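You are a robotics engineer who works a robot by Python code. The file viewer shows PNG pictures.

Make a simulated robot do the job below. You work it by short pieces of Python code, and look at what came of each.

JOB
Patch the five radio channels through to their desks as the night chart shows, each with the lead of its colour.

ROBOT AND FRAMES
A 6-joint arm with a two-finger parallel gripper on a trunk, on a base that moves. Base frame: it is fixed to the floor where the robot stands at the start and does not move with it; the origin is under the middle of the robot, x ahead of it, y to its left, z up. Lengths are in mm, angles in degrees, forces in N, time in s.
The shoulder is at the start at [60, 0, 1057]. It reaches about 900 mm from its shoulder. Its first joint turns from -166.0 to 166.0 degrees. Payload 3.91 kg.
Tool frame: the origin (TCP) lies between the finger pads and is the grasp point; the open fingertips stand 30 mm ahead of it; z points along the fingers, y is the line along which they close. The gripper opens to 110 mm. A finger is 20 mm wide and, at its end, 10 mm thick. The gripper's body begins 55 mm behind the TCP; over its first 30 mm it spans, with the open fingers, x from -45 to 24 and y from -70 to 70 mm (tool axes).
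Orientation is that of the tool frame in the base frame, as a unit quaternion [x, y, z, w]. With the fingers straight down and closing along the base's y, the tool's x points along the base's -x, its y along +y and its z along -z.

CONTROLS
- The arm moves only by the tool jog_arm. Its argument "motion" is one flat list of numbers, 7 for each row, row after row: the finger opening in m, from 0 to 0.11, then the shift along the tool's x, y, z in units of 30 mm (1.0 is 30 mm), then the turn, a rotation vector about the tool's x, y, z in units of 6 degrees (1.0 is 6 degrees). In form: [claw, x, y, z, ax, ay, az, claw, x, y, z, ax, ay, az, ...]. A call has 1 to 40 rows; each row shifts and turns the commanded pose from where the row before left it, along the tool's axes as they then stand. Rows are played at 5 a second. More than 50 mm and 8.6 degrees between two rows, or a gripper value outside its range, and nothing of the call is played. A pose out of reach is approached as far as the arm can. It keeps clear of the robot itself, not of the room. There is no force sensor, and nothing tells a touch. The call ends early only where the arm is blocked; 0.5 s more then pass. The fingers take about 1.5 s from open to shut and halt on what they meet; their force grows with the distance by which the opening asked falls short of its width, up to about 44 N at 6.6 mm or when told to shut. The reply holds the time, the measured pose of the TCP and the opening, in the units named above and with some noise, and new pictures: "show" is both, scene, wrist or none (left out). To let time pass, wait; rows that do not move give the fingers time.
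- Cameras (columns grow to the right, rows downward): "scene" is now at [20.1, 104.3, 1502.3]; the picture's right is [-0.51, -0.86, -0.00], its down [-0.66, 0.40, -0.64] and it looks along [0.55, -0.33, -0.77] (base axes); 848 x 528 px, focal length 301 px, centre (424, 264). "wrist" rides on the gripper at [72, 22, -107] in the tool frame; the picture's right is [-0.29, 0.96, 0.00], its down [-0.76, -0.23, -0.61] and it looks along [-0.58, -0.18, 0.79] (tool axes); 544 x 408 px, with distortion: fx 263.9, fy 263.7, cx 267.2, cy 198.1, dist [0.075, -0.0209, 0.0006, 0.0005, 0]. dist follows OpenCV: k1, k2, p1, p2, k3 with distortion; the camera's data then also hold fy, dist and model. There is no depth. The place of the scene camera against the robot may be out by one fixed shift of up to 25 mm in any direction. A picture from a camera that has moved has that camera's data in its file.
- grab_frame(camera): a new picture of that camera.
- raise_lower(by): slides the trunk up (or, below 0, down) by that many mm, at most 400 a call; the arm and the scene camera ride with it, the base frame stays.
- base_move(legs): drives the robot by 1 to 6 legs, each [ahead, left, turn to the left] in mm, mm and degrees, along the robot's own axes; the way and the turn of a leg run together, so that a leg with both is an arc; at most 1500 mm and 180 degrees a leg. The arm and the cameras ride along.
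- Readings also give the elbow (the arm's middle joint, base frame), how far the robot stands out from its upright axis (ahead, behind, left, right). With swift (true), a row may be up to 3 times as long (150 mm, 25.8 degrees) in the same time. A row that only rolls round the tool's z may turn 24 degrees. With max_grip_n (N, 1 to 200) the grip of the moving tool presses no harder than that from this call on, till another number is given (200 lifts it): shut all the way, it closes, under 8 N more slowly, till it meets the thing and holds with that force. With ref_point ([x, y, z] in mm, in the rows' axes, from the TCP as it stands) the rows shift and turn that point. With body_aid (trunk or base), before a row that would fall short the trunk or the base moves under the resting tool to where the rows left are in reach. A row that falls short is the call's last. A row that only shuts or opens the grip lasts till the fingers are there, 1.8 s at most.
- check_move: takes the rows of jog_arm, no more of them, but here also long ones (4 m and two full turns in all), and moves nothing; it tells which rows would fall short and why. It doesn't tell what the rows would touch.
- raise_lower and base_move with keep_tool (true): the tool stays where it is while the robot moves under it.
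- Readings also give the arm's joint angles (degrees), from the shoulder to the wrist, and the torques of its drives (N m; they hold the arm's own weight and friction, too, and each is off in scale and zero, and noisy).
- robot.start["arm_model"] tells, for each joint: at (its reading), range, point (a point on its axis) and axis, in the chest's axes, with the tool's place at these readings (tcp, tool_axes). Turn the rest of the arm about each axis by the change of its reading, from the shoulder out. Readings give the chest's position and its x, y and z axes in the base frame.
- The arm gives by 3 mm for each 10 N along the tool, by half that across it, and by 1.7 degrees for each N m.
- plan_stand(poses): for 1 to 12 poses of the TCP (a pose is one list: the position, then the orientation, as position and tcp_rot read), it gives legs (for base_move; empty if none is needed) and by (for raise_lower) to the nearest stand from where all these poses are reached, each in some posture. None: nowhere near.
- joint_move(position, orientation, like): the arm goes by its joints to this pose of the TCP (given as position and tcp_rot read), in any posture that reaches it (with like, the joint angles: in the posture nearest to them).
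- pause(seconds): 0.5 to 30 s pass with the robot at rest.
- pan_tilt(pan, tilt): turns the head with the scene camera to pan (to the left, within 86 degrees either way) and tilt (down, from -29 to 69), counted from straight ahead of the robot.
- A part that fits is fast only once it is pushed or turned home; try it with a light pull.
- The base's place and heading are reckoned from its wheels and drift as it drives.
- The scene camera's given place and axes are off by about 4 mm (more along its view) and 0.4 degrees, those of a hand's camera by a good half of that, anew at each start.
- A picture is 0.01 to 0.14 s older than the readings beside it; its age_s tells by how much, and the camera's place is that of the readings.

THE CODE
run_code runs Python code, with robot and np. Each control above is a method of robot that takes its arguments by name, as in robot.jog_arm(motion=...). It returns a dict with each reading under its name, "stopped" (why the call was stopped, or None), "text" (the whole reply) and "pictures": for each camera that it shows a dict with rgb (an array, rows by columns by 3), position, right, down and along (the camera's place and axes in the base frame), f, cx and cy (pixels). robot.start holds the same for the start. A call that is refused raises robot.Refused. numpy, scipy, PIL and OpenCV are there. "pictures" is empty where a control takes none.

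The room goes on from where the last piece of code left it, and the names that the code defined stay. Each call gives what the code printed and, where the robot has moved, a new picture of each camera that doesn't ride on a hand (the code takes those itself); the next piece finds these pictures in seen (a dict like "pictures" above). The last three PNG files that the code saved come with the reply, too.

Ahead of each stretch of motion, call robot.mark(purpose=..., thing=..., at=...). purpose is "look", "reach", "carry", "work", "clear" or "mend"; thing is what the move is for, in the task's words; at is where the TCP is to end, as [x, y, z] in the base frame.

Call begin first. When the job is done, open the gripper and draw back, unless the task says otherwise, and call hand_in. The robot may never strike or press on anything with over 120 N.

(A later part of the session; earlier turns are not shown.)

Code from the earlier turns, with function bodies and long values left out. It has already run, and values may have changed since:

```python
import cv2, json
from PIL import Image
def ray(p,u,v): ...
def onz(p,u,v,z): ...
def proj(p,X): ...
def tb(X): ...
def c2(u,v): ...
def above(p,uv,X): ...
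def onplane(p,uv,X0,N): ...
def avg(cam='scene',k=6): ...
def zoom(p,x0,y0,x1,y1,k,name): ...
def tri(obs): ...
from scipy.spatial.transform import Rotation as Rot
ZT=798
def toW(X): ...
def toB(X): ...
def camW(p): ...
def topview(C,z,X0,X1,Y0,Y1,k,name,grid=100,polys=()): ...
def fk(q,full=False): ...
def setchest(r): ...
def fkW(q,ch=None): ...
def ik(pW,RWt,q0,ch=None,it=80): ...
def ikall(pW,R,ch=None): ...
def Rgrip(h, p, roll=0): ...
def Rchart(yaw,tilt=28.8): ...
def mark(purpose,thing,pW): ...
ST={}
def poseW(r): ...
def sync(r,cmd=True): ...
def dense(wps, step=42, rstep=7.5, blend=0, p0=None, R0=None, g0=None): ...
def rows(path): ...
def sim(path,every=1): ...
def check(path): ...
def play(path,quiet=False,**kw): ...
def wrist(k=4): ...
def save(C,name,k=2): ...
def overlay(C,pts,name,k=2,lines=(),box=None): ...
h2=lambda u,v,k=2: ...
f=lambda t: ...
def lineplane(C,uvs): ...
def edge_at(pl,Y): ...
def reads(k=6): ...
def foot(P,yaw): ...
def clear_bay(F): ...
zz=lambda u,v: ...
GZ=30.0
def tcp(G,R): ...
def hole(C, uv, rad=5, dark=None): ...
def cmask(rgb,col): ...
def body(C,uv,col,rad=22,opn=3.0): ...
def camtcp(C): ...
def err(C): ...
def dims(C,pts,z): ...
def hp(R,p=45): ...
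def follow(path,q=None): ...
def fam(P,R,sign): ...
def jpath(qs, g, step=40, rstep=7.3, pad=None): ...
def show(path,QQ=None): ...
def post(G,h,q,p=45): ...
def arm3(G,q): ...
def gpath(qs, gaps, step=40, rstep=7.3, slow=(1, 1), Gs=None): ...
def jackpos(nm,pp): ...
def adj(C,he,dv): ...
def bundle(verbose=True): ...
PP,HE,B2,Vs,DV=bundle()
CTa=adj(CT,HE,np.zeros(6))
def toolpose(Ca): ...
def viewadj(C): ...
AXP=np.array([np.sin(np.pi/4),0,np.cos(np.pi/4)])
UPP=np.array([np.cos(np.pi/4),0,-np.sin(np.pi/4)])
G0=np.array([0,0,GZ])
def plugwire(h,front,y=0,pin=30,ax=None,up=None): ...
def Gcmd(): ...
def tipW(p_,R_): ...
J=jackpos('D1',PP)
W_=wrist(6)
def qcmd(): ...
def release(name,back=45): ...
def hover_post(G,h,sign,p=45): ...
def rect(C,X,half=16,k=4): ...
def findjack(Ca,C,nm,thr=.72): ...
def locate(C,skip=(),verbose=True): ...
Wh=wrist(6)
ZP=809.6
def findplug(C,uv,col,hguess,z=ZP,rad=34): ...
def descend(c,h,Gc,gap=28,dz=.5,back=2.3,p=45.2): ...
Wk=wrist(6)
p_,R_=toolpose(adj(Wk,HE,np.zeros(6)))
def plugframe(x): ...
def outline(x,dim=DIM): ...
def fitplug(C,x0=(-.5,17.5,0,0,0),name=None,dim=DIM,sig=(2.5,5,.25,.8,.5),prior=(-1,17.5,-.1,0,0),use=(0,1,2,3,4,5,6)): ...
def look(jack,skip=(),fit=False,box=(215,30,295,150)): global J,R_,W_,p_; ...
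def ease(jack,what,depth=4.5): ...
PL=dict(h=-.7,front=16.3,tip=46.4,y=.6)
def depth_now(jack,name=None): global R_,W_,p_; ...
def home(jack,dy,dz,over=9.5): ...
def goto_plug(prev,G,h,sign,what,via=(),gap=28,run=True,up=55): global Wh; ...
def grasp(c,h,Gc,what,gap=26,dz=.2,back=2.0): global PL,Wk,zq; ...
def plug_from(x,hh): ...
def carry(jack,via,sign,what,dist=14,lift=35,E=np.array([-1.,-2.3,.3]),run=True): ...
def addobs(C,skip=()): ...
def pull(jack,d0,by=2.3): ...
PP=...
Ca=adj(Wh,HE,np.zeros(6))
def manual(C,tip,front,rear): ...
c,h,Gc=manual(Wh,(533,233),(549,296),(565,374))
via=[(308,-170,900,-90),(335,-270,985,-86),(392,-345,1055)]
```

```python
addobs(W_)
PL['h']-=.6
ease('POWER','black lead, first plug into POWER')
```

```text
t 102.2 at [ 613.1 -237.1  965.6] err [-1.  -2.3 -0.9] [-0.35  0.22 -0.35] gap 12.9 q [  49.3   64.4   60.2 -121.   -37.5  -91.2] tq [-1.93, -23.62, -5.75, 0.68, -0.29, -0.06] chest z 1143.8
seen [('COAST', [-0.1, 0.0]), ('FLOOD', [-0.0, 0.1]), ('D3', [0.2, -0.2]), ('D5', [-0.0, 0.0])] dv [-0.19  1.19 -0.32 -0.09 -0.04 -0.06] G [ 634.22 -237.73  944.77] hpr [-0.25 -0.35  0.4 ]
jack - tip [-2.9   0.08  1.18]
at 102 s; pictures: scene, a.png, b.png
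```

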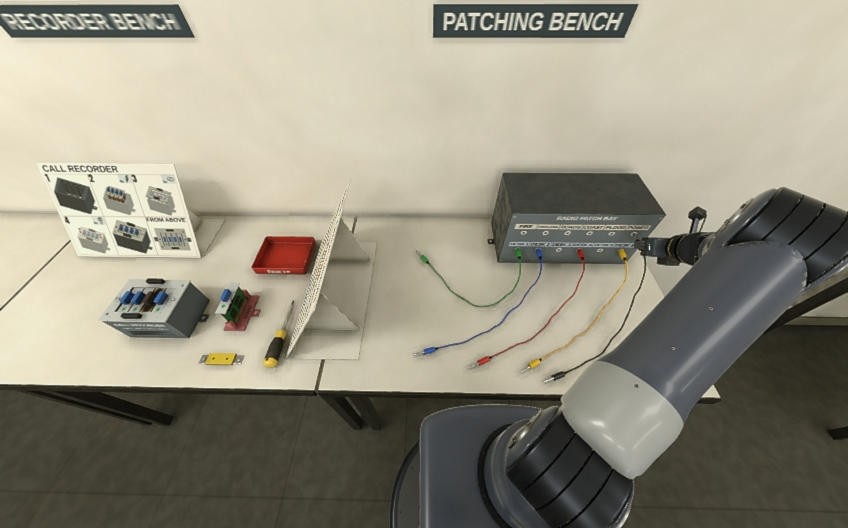

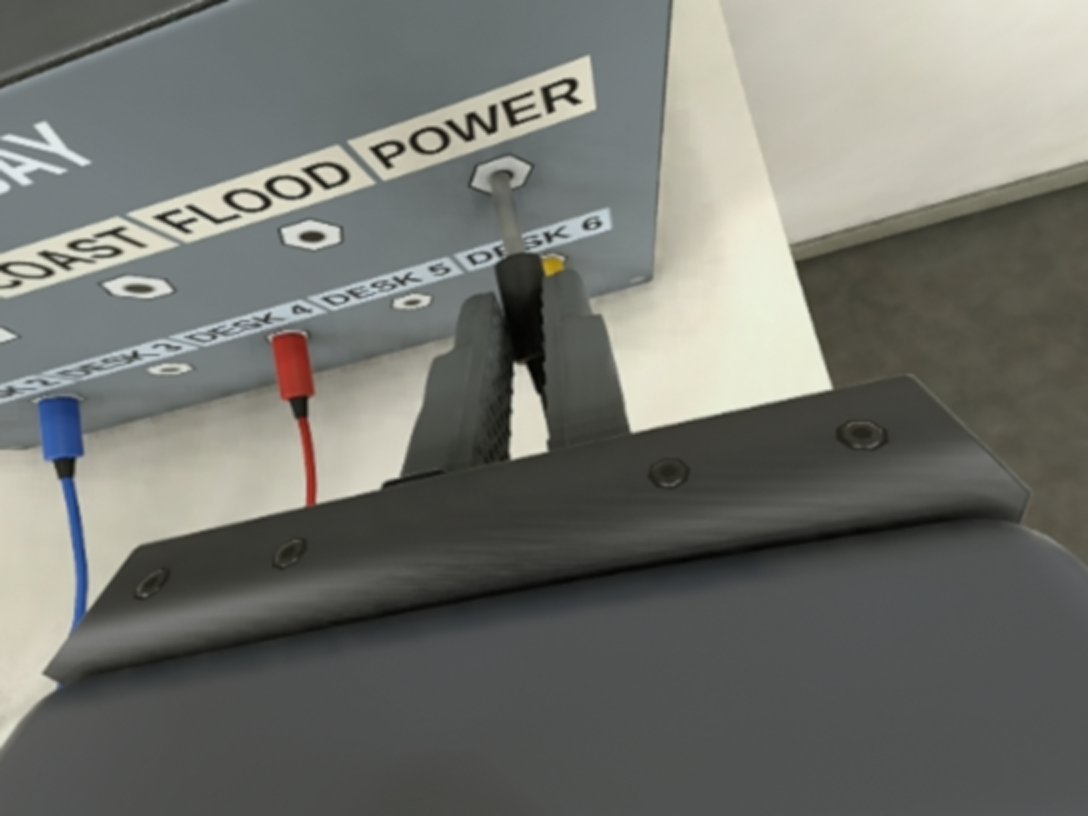

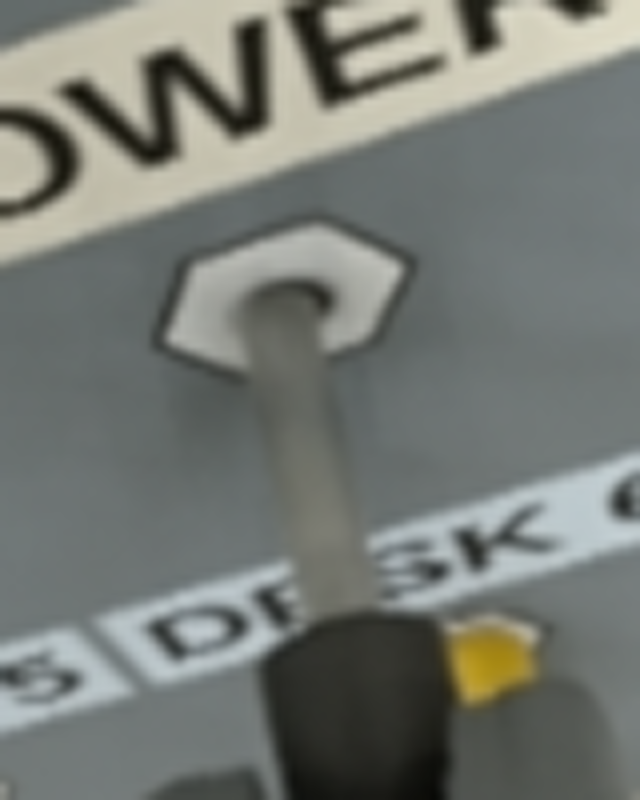

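```python
play(dense([(ST['p']+[.5,-.9,-.2],None,0,4),(ST['p']+[5,-.9,-.2],None,0,4.6)]))
look('POWER',skip=('POWER',),box=(215,50,295,150))
```

```text
t 103.1 at [ 619.  -237.2  966.9] err [-0.1 -1.5  0.6] [-0.35  0.22 -0.35] gap 12.9 q [  48.9   64.9   59.1 -121.6  -37.5  -90.1] tq [-0.77, -22.38, -6.6, 0.47, -0.29, -0.08] chest z 1143.8
seen [('COAST', [-0.1, 0.1]), ('FLOOD', [-0.0, 0.0]), ('D3', [0.2, -0.2]), ('D5', [-0.1, 0.0])] dv [-0.31  2.   -0.38 -0.06 -0.06 -0.04] G [ 639.79 -238.13  944.75] hpr [-0.32 -0.29  0.41]
jack - tip [-8.47  0.54  1.16]
at 103 s; pictures: scene, a.png, b.png
```

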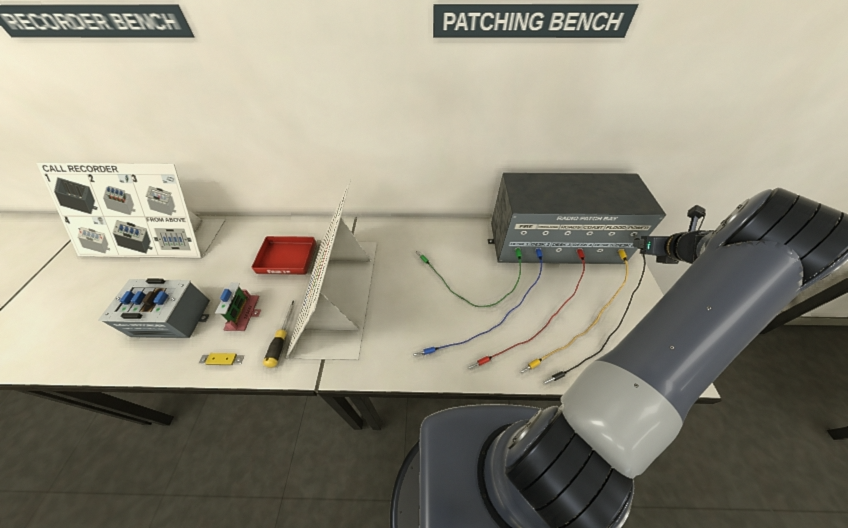

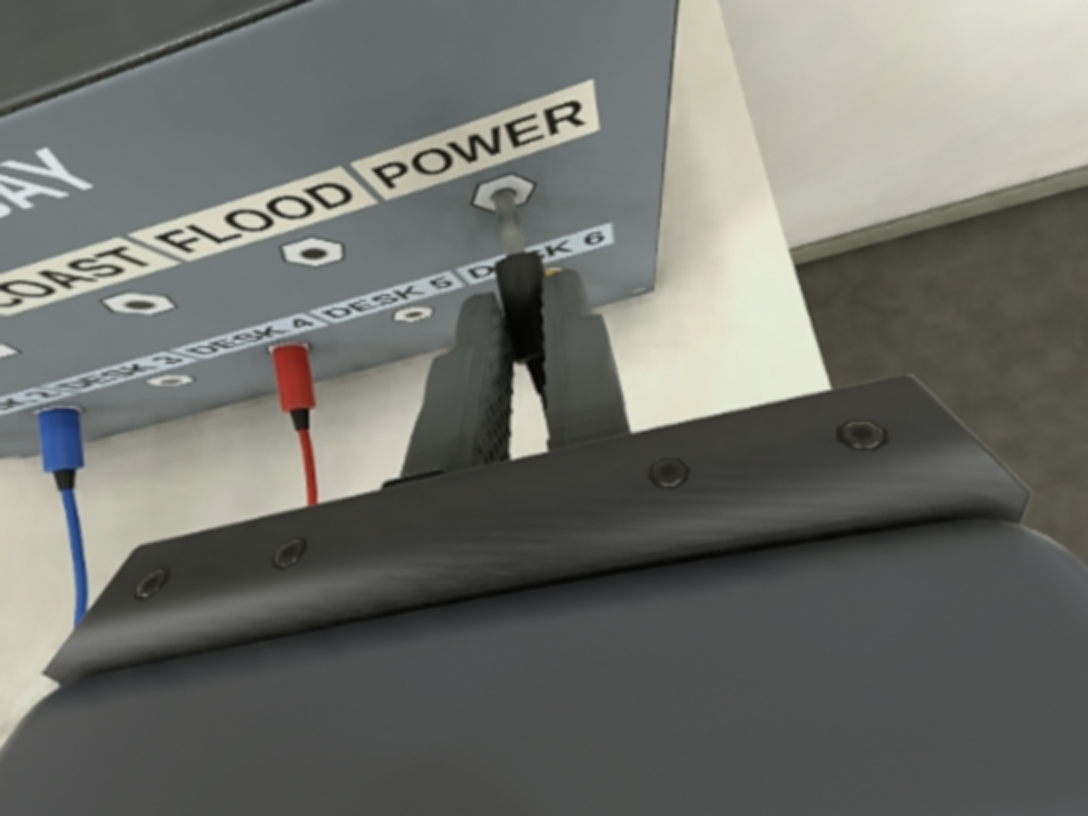

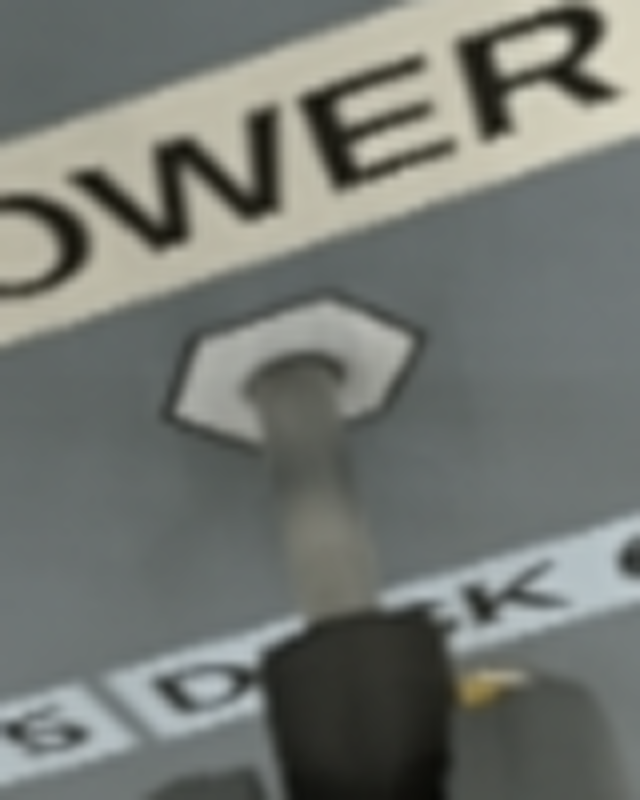

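```python
d=home('POWER',0,0,over=13)
if d[0]<-29.5: print(pull('POWER',d))
C6=camW(avg());topview(C6,ZT+8,230,800,-420,620,1.5,'c.png')
```

```text
t 105.0 at [ 641.  -238.2  966.8] err [-12.7  -2.5   0.8] [ 0.14  1.58 -0.06] gap 12.9 q [  47.2   67.5   53.3 -126.2  -38.6  -83.5] tq [-10.48, -26.03, -12.39, 2.97, 0.78, -0.02] chest z 1144.2
pressed: jack - tip [-30.18   0.48   1.72] [('COAST', [74.6, 183.0]), ('FLOOD', [162.3, 158.6])]
t 105.7 at [ 640.8 -237.9  966.6] err [ 2.1 -2.2  0.3] [-0.27  0.06 -0.3 ] gap 12.9 q [  47.5   66.8   54.7 -124.3  -37.9  -85.7] tq [0.04, -22.18, -4.78, 0.34, -0.53, -0.06] chest z 1144.2
pulled: jack - tip [-30.16   0.62   0.9 ]
True
at 106 s; pictures: scene, a.png, b.png, c.png
```

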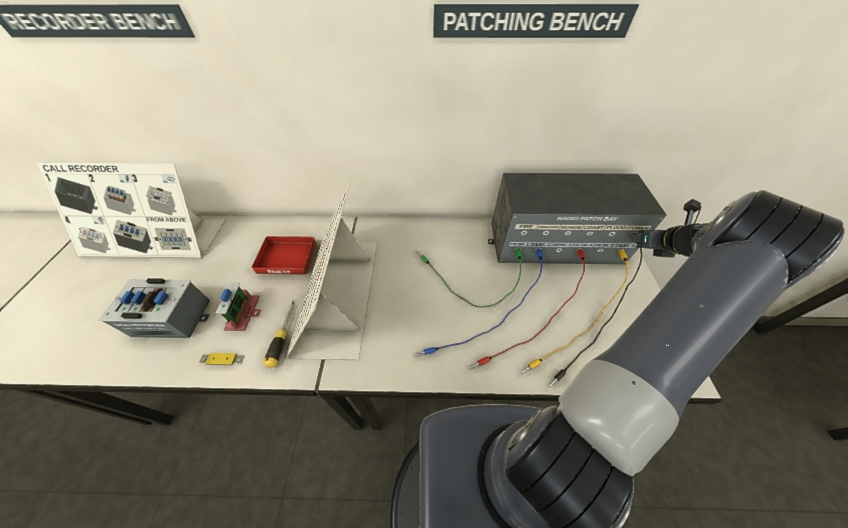

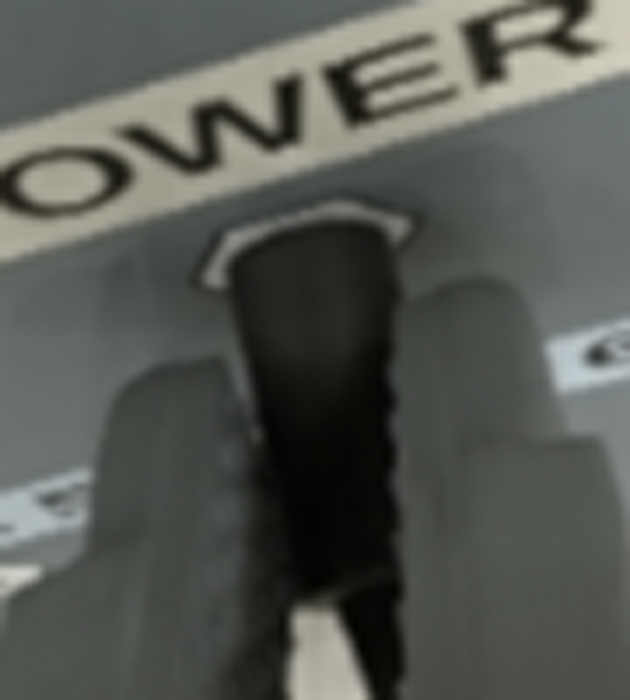

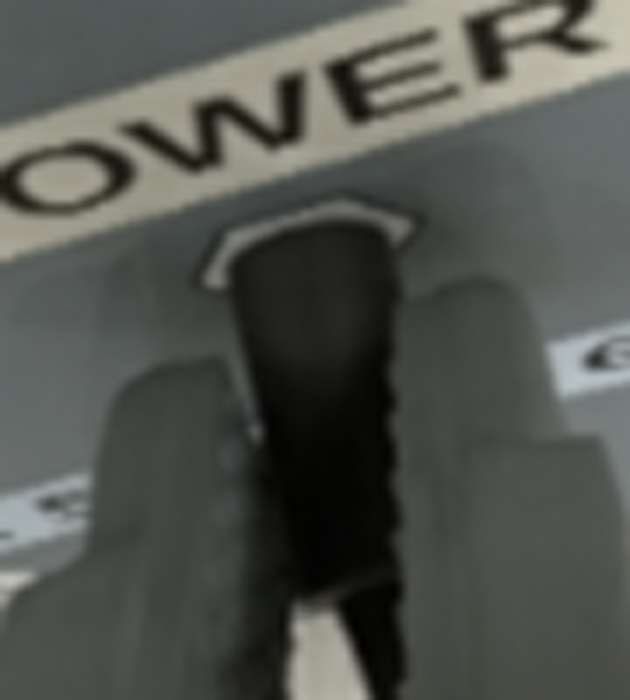

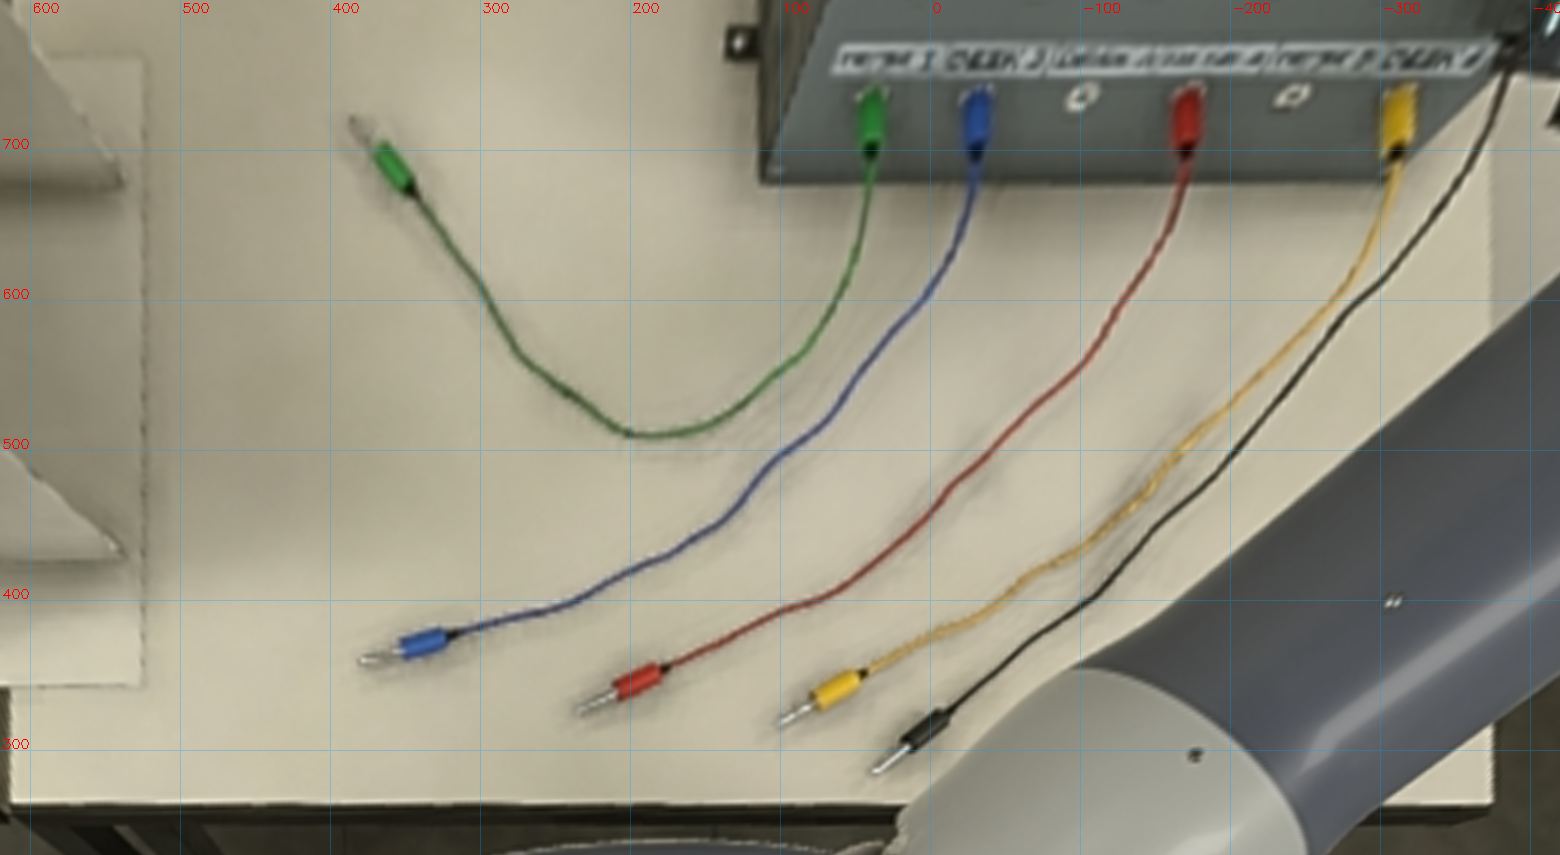

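```python
def fam(P,R,sign):
    sol=ikall(P,R)
    if sign==0: sol=[q for q in sol if q[4]>0]
    elif sign>0: sol=[q for q in sol if q[3]+q[5]>-60]
    else: sol=[q for q in sol if (q[3]+q[5])<0]
    return sol[0]
goto_plug('black lead, first plug',(312,24,810),133,0,'black lead, second plug',via=[(440,-130,985)],gap=30,run=False)
```

```text
0 G [ 603. -221. 1004.] hpr [ 1. -0.  1.] [  51.   54.   69. -122.  -40.  -92.]
1 G [ 572. -204. 1017.] hpr [-2. -0. -2.] [  52.   49.   77. -120.  -39.  -93.]
2 G [ 550. -192. 1016.] hpr [-8. -0. -6.] [  53.   46.   83. -116.  -37.  -91.]
3 G [ 535. -184. 1014.] hpr [-14.  -1.  -9.] [  54.   44.   88. -112.  -34.  -89.]
4 G [ 522. -178. 1012.] hpr [-20.  -2. -13.] [  53.   42.   92. -108.  -31.  -86.]
5 G [ 512. -173. 1010.] hpr [-27.  -3. -15.] [  53.   40.   96. -104.  -28.  -83.]
6 G [ 503. -168. 1008.] hpr [-34.  -4. -17.] [  52.   39.   99. -101.  -24.  -80.]
7 G [ 494. -164. 1006.] hpr [-40.  -6. -19.] [ 51.  38. 101. -97. -20. -77.]
8 G [ 486. -160. 1003.] hpr [-47.  -7. -21.] [ 50.  36. 103. -93. -16. -73.]
9 G [ 479. -156. 1001.] hpr [-54.  -9. -22.] [ 48.  35. 105. -89. -12. -70.]
10 G [ 471. -152.  998.] hpr [-60. -11. -24.] [ 47.  35. 107. -84.  -8. -66.]
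11 G [ 464. -147.  995.] hpr [-67. -13. -24.] [ 45.  34. 108. -80.  -3. -62.]
12 G [ 456. -142.  992.] hpr [-74. -15. -25.] [ 43.  33. 109. -76.   1. -59.]
13 G [ 448. -136.  988.] hpr [-81. -17. -25.] [ 41.  33. 110. -72.   5. -55.]
14 G [ 439. -129.  985.] hpr [-88. -19. -25.] [ 39.  33. 110. -67.   9. -52.]
15 G [ 430. -122.  981.] hpr [-95. -21. -24.] [ 38.  33. 111. -63.  14. -48.]
16 G [ 421. -114.  976.] hpr [-102.  -23.  -23.] [ 36.  33. 111. -58.  18. -45.]
17 G [ 412. -106.  971.] hpr [-110.  -24.  -22.] [ 35.  33. 111. -54.  22. -42.]
18 G [403. -97. 965.] hpr [-117.  -26.  -21.] [ 33.  33. 110. -50.  26. -38.]
19 G [395. -89. 960.] hpr [-125.  -27.  -19.] [ 32.  34. 110. -45.  30. -35.]
20 G [387. -81. 954.] hpr [-133.  -27.  -17.] [ 32.  35. 109. -41.  33. -32.]
21 G [379. -73. 948.] hpr [-141.  -28.  -15.] [ 31.  36. 107. -37.  37. -29.]
22 G [372. -65. 941.] hpr [-149.  -28.  -13.] [ 31.  38. 106. -33.  41. -26.]
23 G [366. -57. 935.] hpr [-157.  -27.  -11.] [ 31.  39. 104. -29.  44. -23.]
24 G [359. -49. 928.] hpr [-165.  -26.   -9.] [ 31.  41. 103. -26.  48. -20.]
25 G [353. -42. 921.] hpr [-173.  -25.   -7.] [ 32.  43. 101. -22.  51. -17.]
26 G [348. -34. 914.] hpr [180. -23.  -5.] [ 32.  45.  99. -18.  54. -14.]
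27 G [342. -26. 907.] hpr [172. -21.  -4.] [ 33.  47.  98. -15.  57. -12.]
28 G [337. -19. 900.] hpr [165. -18.  -2.] [ 34.  50.  96. -11.  61.  -9.]
29 G [333. -11. 893.] hpr [158. -15.  -1.] [36. 52. 94. -8. 64. -7.]
30 G [328.  -4. 886.] hpr [152. -12.  -0.] [37. 54. 92. -5. 67. -4.]
31 G [324.   3. 879.] hpr [145.  -8.   0.] [39. 57. 90. -2. 69. -2.]
32 G [321.  11. 872.] hpr [139.  -4.   0.] [40. 60. 89.  1. 72.  1.]
33 G [317.  18. 865.] hpr [133.  -0.   0.] [42. 63. 87.  4. 75.  3.]
every row is in reach
at 106 s; pictures: scene
```

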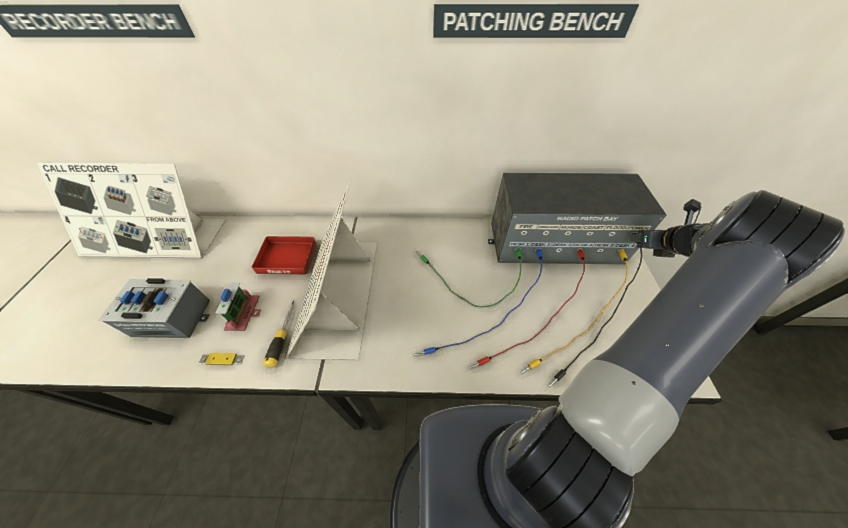

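```python
goto_plug('black lead, first plug',(312,24,810),133,0,'black lead, second plug',via=[(440,-130,985)],gap=30)
Ca=adj(Wh,HE,np.zeros(6));print(proj(Ca,(312,24,ZP))*2)
zq=zoom(Wh,235,100,325,225,8,'b.png')
```

```text
t 114.5 at [331.8   2.  885.5] err [-0.2 -0.6 -0.7] [ 0.05  0.23 -0.05] gap 30.0 q [41.9 63.2 86.3  4.5 75.6  3.3] tq [-0.78, -18.1, -2.04, 0.12, 0.75, -0.09] chest z 1143.0
[[558.52 329.58]]
at 114 s; pictures: scene, a.png, b.png
```

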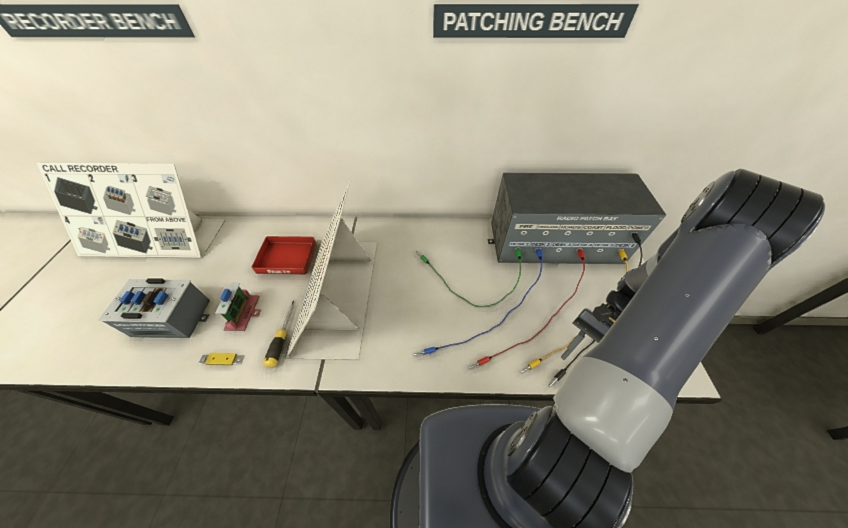

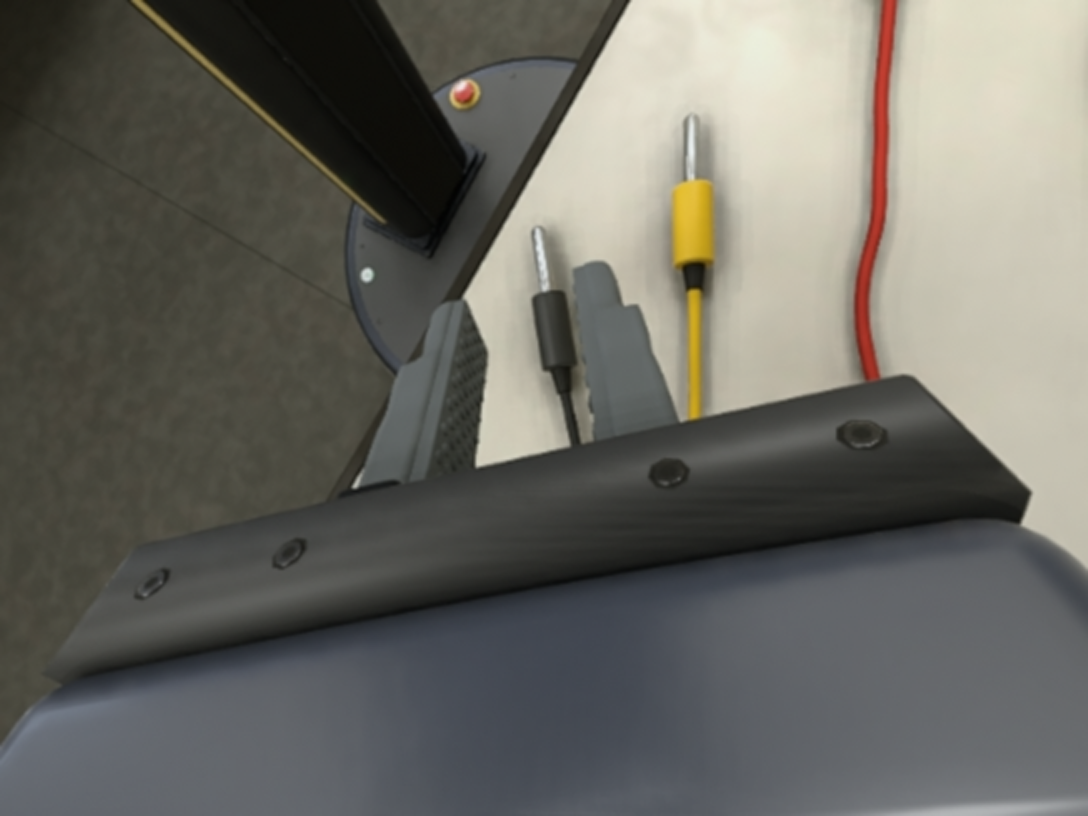

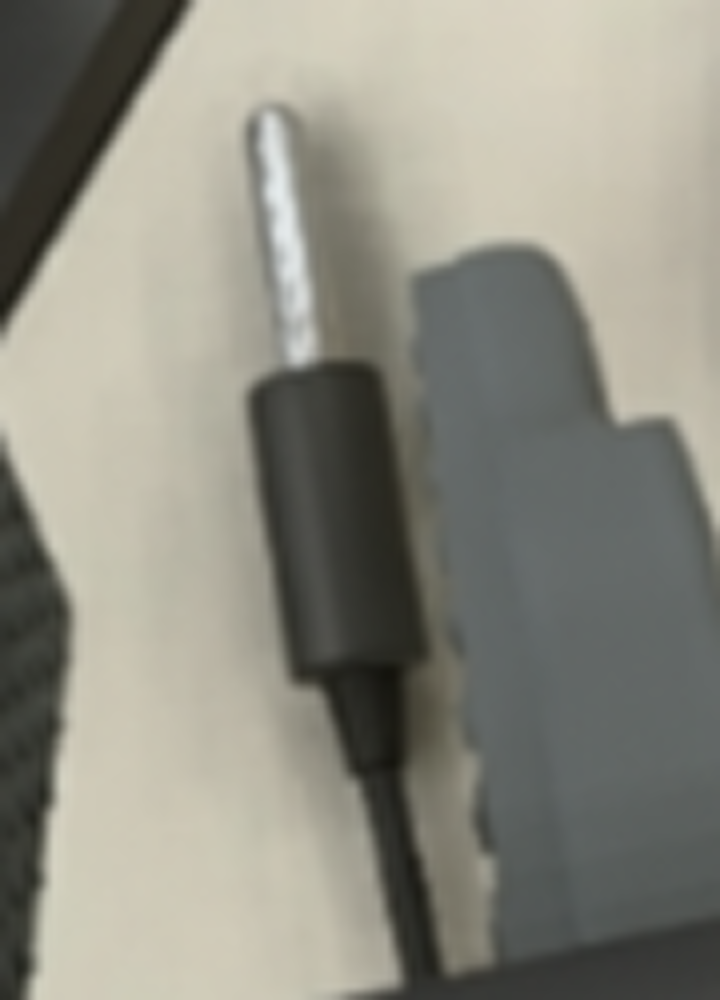

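```python
def grasp(c,h,Gc,what,gap=26,dz=.2,back=2.6):
    global Wk,PL
    path=descend(np.array(c,float),h,Gc,gap=gap,dz=dz,back=back)
    txt=robot.check_move(motion=rows(path))['text'];assert 'every row' in txt,txt
    mark('reach',what,path[-1][0])
    play(path+[[path[-1][0],path[-1][1],0]])
    Wk=wrist(6);save(Wk,'a.png')
    p_,R_=toolpose(adj(Wk,HE,np.zeros(6)));Gz=((p_+R_[:,2]*GZ)[2],(ST['pm']+ST['Rm'][:,2]*GZ)[2],Gcmd()[2]);print('G z cam, read, cmd',np.round(Gz,2),hp(R_))
    x=fitplug(Wk,x0=(-.5,16.8,0,0,0),name='b.png')
    hh=.5*(809.6-(Gz[0]+Gz[1])/2)+.5*((plugframe(x)[0]+plugframe(x)[1]*30-G0)@UPP-.6)
    PL=plug_from(x,hh);PL['y']-=.45;print(PL)
c,h,Gc=manual(Wh,(538,226),(549,293),(560,368))
assert abs(c[0]-312)<6 and abs(h-133)<8
grasp(c,h,Gc,'black lead, second plug')
via=[(385,-10,895),(490,-42,905)]
carry('D3',via,1,'black lead, second plug to DESK 3',run=False)
```

```text
centre [310.38  23.09 809.6 ] len 31.042092339576467 59.70450159300757 heading 129.35527048088255 G cam [317.13  16.64 865.72] read [317.23  17.58 864.36] cmd [317.45  18.16 865.02]
t 116.2 at [326.6   5.4 831.9] err [ 0.9 -0.8  0.8] [ 0.02  0.27 -0.12] gap 13.6 q [43.1 70.2 84.8  6.3 69.5  4. ] tq [-0.35, -19.48, -1.55, 0.11, 0.83, 0.01] chest z 1142.9
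G z cam, read, cmd [811.59 810.68 809.78] [129.31  -0.37  -0.2 ]
plug h,front,y,yaw,pitch [ 0.92 15.58 -0.66  2.2  -0.27] tip ahead 45.5 up 0.7 y 1.4 n 44 rms 1.07
{'h': -0.7333590036913424, 'tip': 46.60222261261398, 'front': 16.402222612613976, 'y': 0.585325186944526}
0 G [313.  23. 827.] hpr [129.   0.   0.] [43. 68. 86.  6. 71.  4.]
1 G [319.  21. 858.] hpr [127.  -2.   0.] [43. 63. 88.  8. 72.  5.]
2 G [328.  18. 870.] hpr [121.  -4.   2.] [46. 60. 90. 11. 71.  6.]
3 G [336.  14. 877.] hpr [114.  -6.   3.] [48. 58. 91. 15. 69.  7.]
4 G [344.   9. 882.] hpr [107.  -7.   5.] [50. 56. 92. 20. 67.  8.]
5 G [352.   5. 886.] hpr [100.  -7.   7.] [52. 55. 93. 24. 65.  9.]
6 G [361.   0. 889.] hpr [93. -7.  8.] [54. 55. 95. 29. 63. 10.]
7 G [371.  -4. 892.] hpr [86. -7.  9.] [55. 54. 96. 34. 61. 11.]
8 G [382.  -9. 894.] hpr [78. -7. 10.] [56. 53. 97. 39. 59. 13.]
9 G [395. -14. 897.] hpr [71. -6. 11.] [57. 53. 98. 44. 57. 14.]
10 G [409. -20. 899.] hpr [64. -6. 12.] [57. 53. 99. 50. 55. 16.]
11 G [425. -26. 901.] hpr [57. -5. 12.] [ 56.  52. 100.  56.  52.  17.]
12 G [442. -32. 903.] hpr [50. -4. 12.] [ 56.  52. 101.  62.  50.  19.]
13 G [460. -37. 904.] hpr [43. -3. 11.] [ 54.  52. 101.  69.  47.  21.]
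14 G [480. -41. 905.] hpr [36. -2. 11.] [ 52.  52. 101.  76.  44.  23.]
15 G [498. -42. 905.] hpr [29. -1.  9.] [ 50.  53. 102.  83.  41.  24.]
16 G [513. -43. 903.] hpr [22. -0.  7.] [ 48.  53. 102.  91.  39.  26.]
17 G [527. -44. 899.] hpr [16.  0.  5.] [ 45.  54. 102.  99.  36.  27.]
18 G [543. -44. 894.] hpr [9. 0. 3.] [ 42.  55. 102. 107.  33.  28.]
19 G [567. -45. 886.] hpr [2. 0. 1.] [ 39.  56.  99. 115.  30.  31.]
20 G [602. -45. 876.] hpr [-0. -0. -0.] [ 35.  59.  94. 117.  26.  35.]
21 G [618. -45. 871.] hpr [0. 0. 0.] [ 34.  61.  91. 115.  25.  37.]
every row is in reach
at 116 s; pictures: scene, a.png, b.png
```

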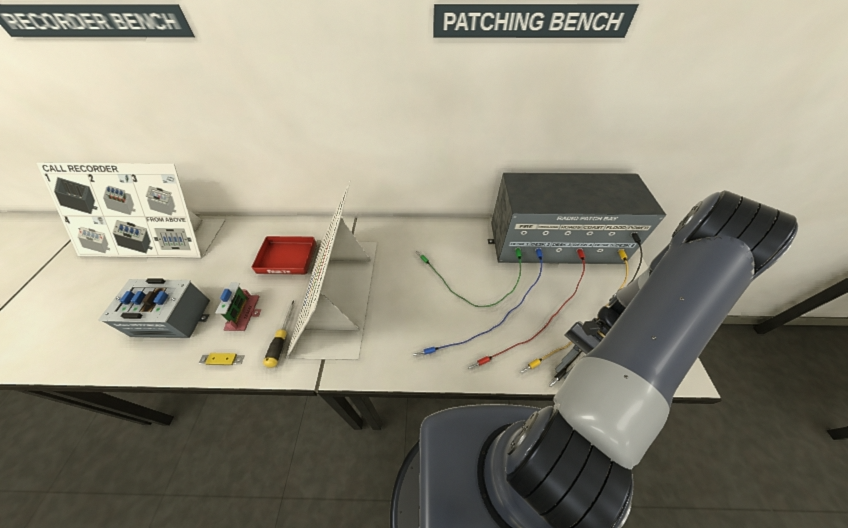

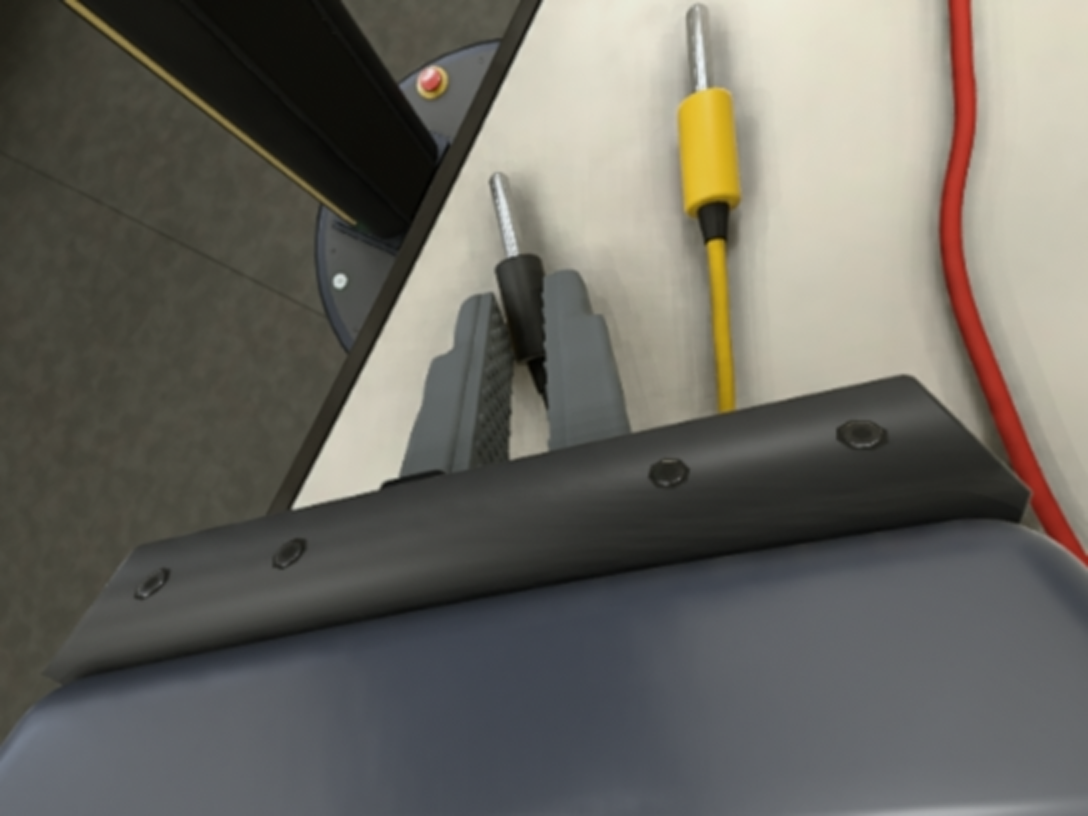

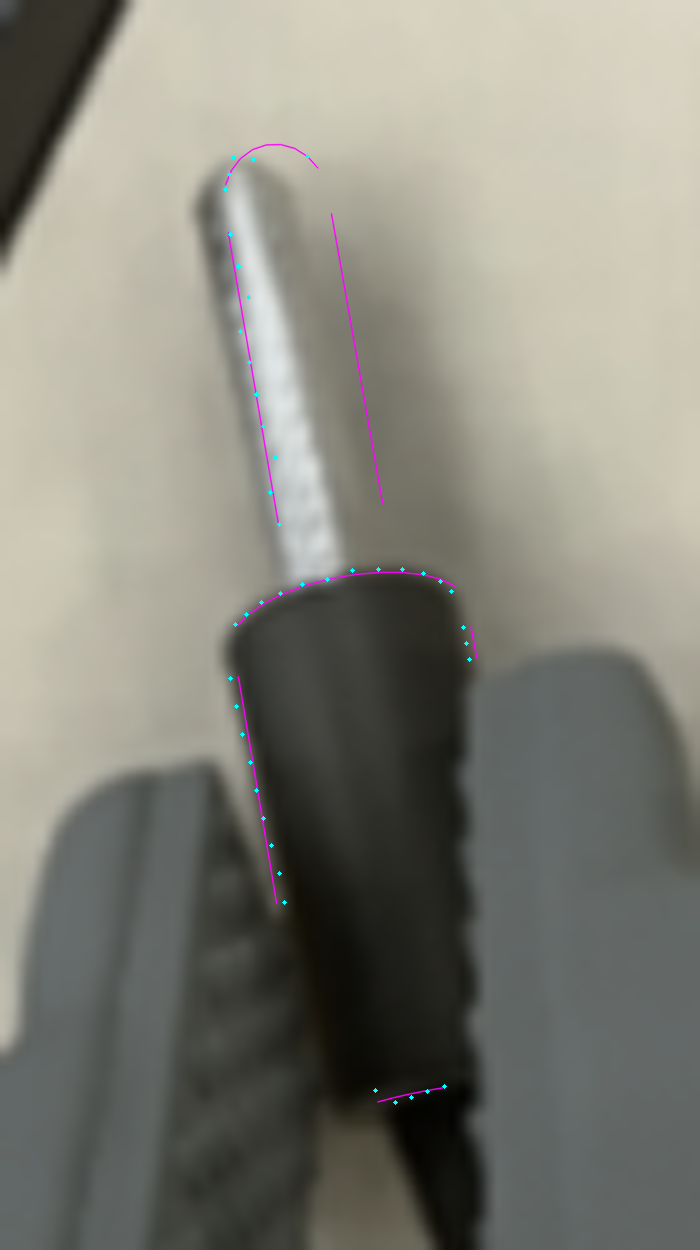

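```python
x=fitplug(Wk,x0=(-.5,15.6,0,-1.2,0),use=(2,3,4,5,6),name='c.png')
T=onplane(CTa,(248.85,90.05),G0+UPP*(-1.2),UPP)-G0;print(T@AXP+3.2,T[1])
PL=dict(h=-1.2,tip=float(T@AXP+3.2),front=float(T@AXP-27),y=float(T[1]-.2))
carry('D3',via,1,'black lead, second plug to DESK 3')
look('D3')
x=fitplug(W_,x0=(-.5,15.6,0,-1.2,0),name='c.png')
```

```text
plug h,front,y,yaw,pitch [ 0.57 15.64  0.01 -0.96 -0.35] tip ahead 45.6 up 0.3 y -0.9 n 38 rms 0.48
47.202168875009185 -1.0551600448902576
t 121.1 at [596.3 -44.5 892.7] err [-0.1  0.3 -0.2] [ 0.03 -0.09 -0.17] gap 13.6 q [ 34.2  60.7  90.9 116.   25.4  37.1] tq [0.11, -20.3, -3.29, 0.3, 0.83, -0.08] chest z 1143.0
seen [('D3', [0.0, 0.0])] dv [-0.5  -0.06 -0.37 -0.    0.03  0.  ] G [617.56 -46.53 871.98] hpr [-0.15 -0.12 -0.08]
jack - tip [13.07 -1.7   0.14]
plug h,front,y,yaw,pitch [ 0.55 15.72  0.05 -1.51  0.15] tip ahead 45.7 up 0.7 y -1.3 n 47 rms 0.60
at 121 s; pictures: scene, a.png, b.png, c.png
```

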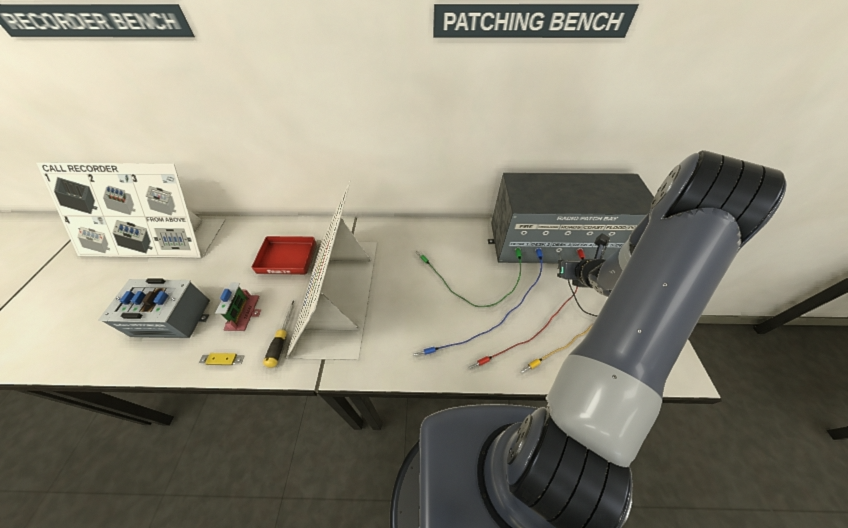

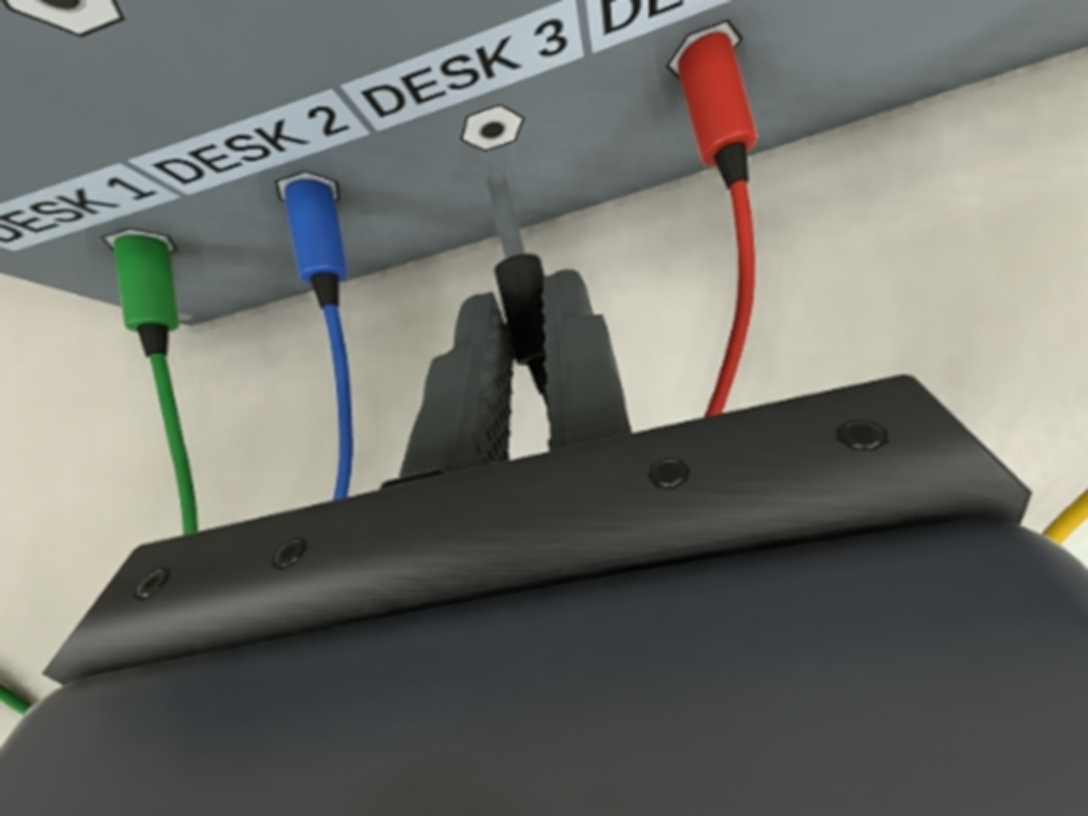

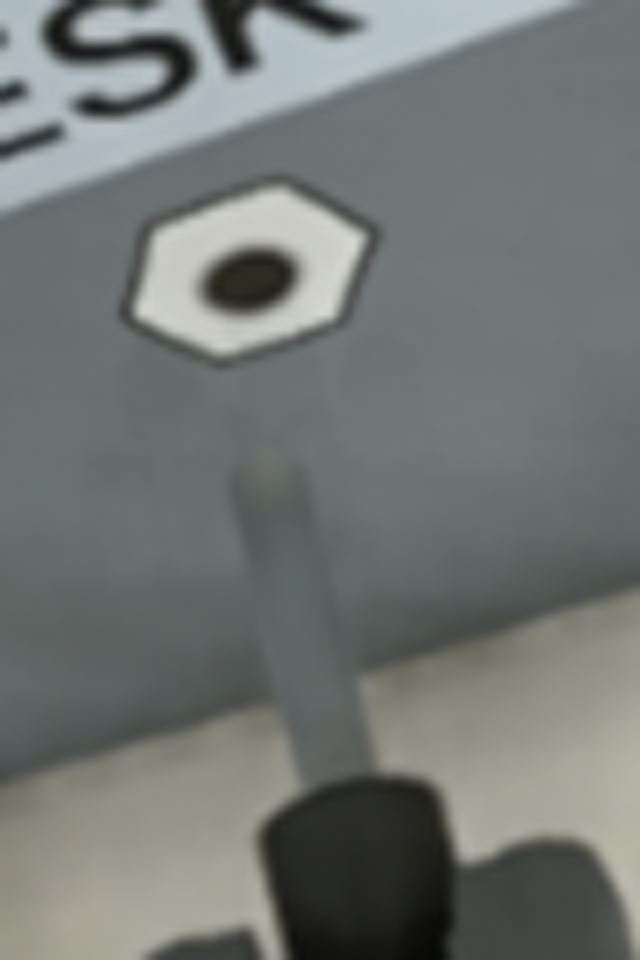

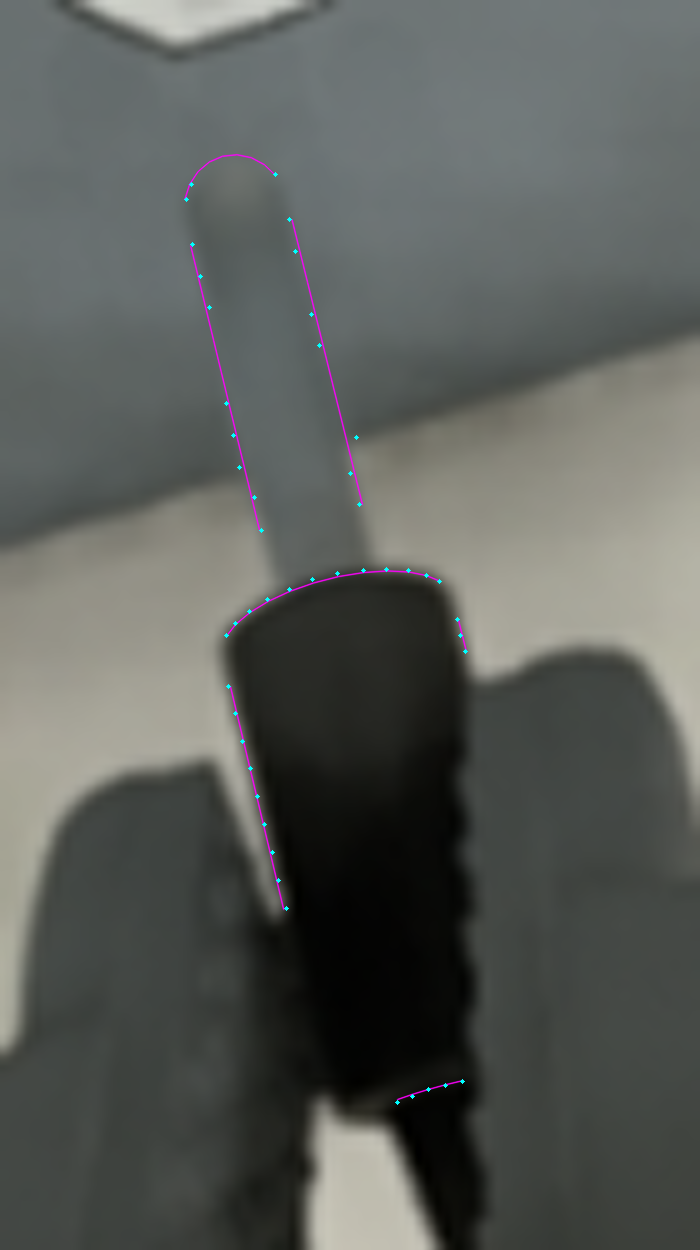

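```python
HEXV=[np.array([0,np.cos(a),np.sin(a)]) for a in np.radians(np.arange(0,360,60))]
def findnut(Ca,C,nm,thr=.6):
    # a nut whose middle is hidden by a plug: match its upper and side parts only
    X=jackpos(nm,PP)
    if (X-Ca['position'])@Ca['along']<40: return None
    u=proj(Ca,X)[0]
    if not(20<u[0]<524 and 14<u[1]<394):return None
    im,ok=rect(Ca,X,20,4);return im
ims=[findnut(adj(W_,HE,np.zeros(6)),W_,nm) for nm in ('D2','D3','D4')]
Image.fromarray(cv2.resize(np.hstack(ims),None,fx=3,fy=3,interpolation=cv2.INTER_CUBIC)).save('a.png')
```

```text
at 121 s; pictures: a.png
```

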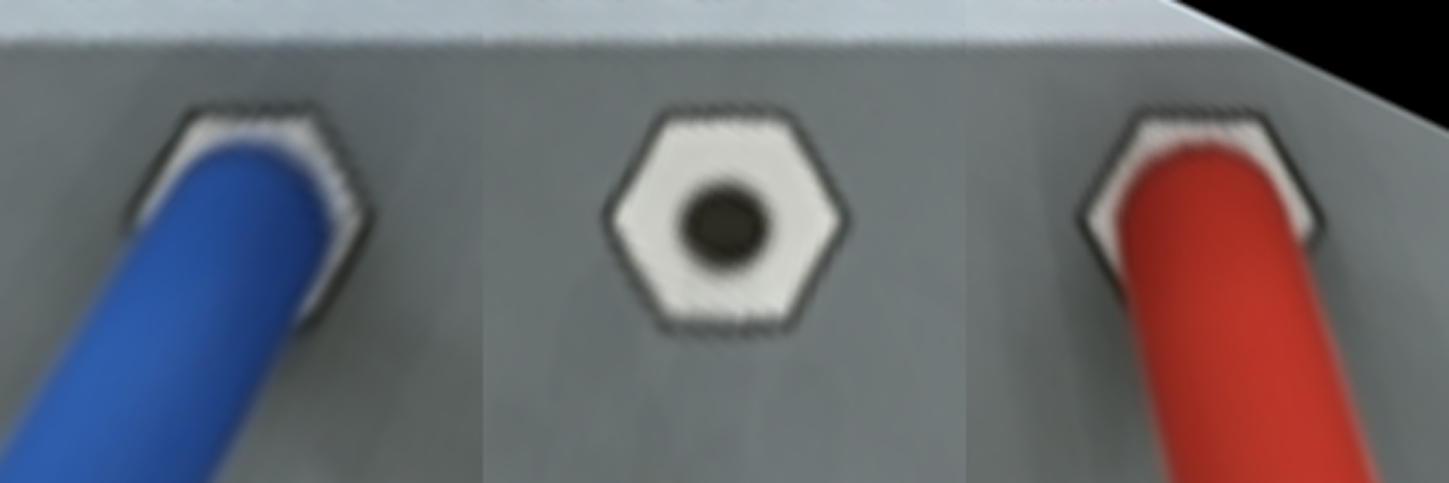

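```python
def ease(jack,what,depth=4.5,yaw=0,dz=0):
    d=J-tipW(p_,R_)+[0,0,dz];tipc=tipW(ST['p'],ST['R']);Rn=Rot.from_euler('z',yaw,degrees=True).as_matrix()@ST['R']
    Pa=ST['p']+[d[0]-3,d[1],d[2]]+(tipc-tipW(ST['p'],Rn));Pb=Pa+[3+depth,0,0]
    mark('work',what,Pa+[33,0,0])
    play(dense([(Pa,Rn,0,7),(Pb,Rn,0,4)]))
    look(jack,skip=(jack,),box=(215,50,295,150))
PL=dict(h=-.6,tip=46.7,front=16.5,y=-1.7)
print(J-tipW(p_,R_))
ease('D3','black lead, second plug into DESK 3',yaw=-1.2)
```

```text
[13.57 -2.15 -0.46]
t 122.2 at [613.  -47.5 891.6] err [-1.5 -2.  -0.9] [0.16 0.08 0.18] gap 13.6 q [ 33.   61.7  88.  114.4  23.5  40.8] tq [-1.07, -20.03, -6.53, 0.51, 1.16, -0.04] chest z 1142.7
seen [('AMBULANCE', [-0.0, 0.0])] dv [-1.04  1.19  0.12  0.03  0.02  0.05] G [632.79 -47.93 870.89] hpr [-0.99 -0.3  -0.25]
jack - tip [-1.68 -0.06  0.77]
at 122 s; pictures: scene, a.png, b.png
```

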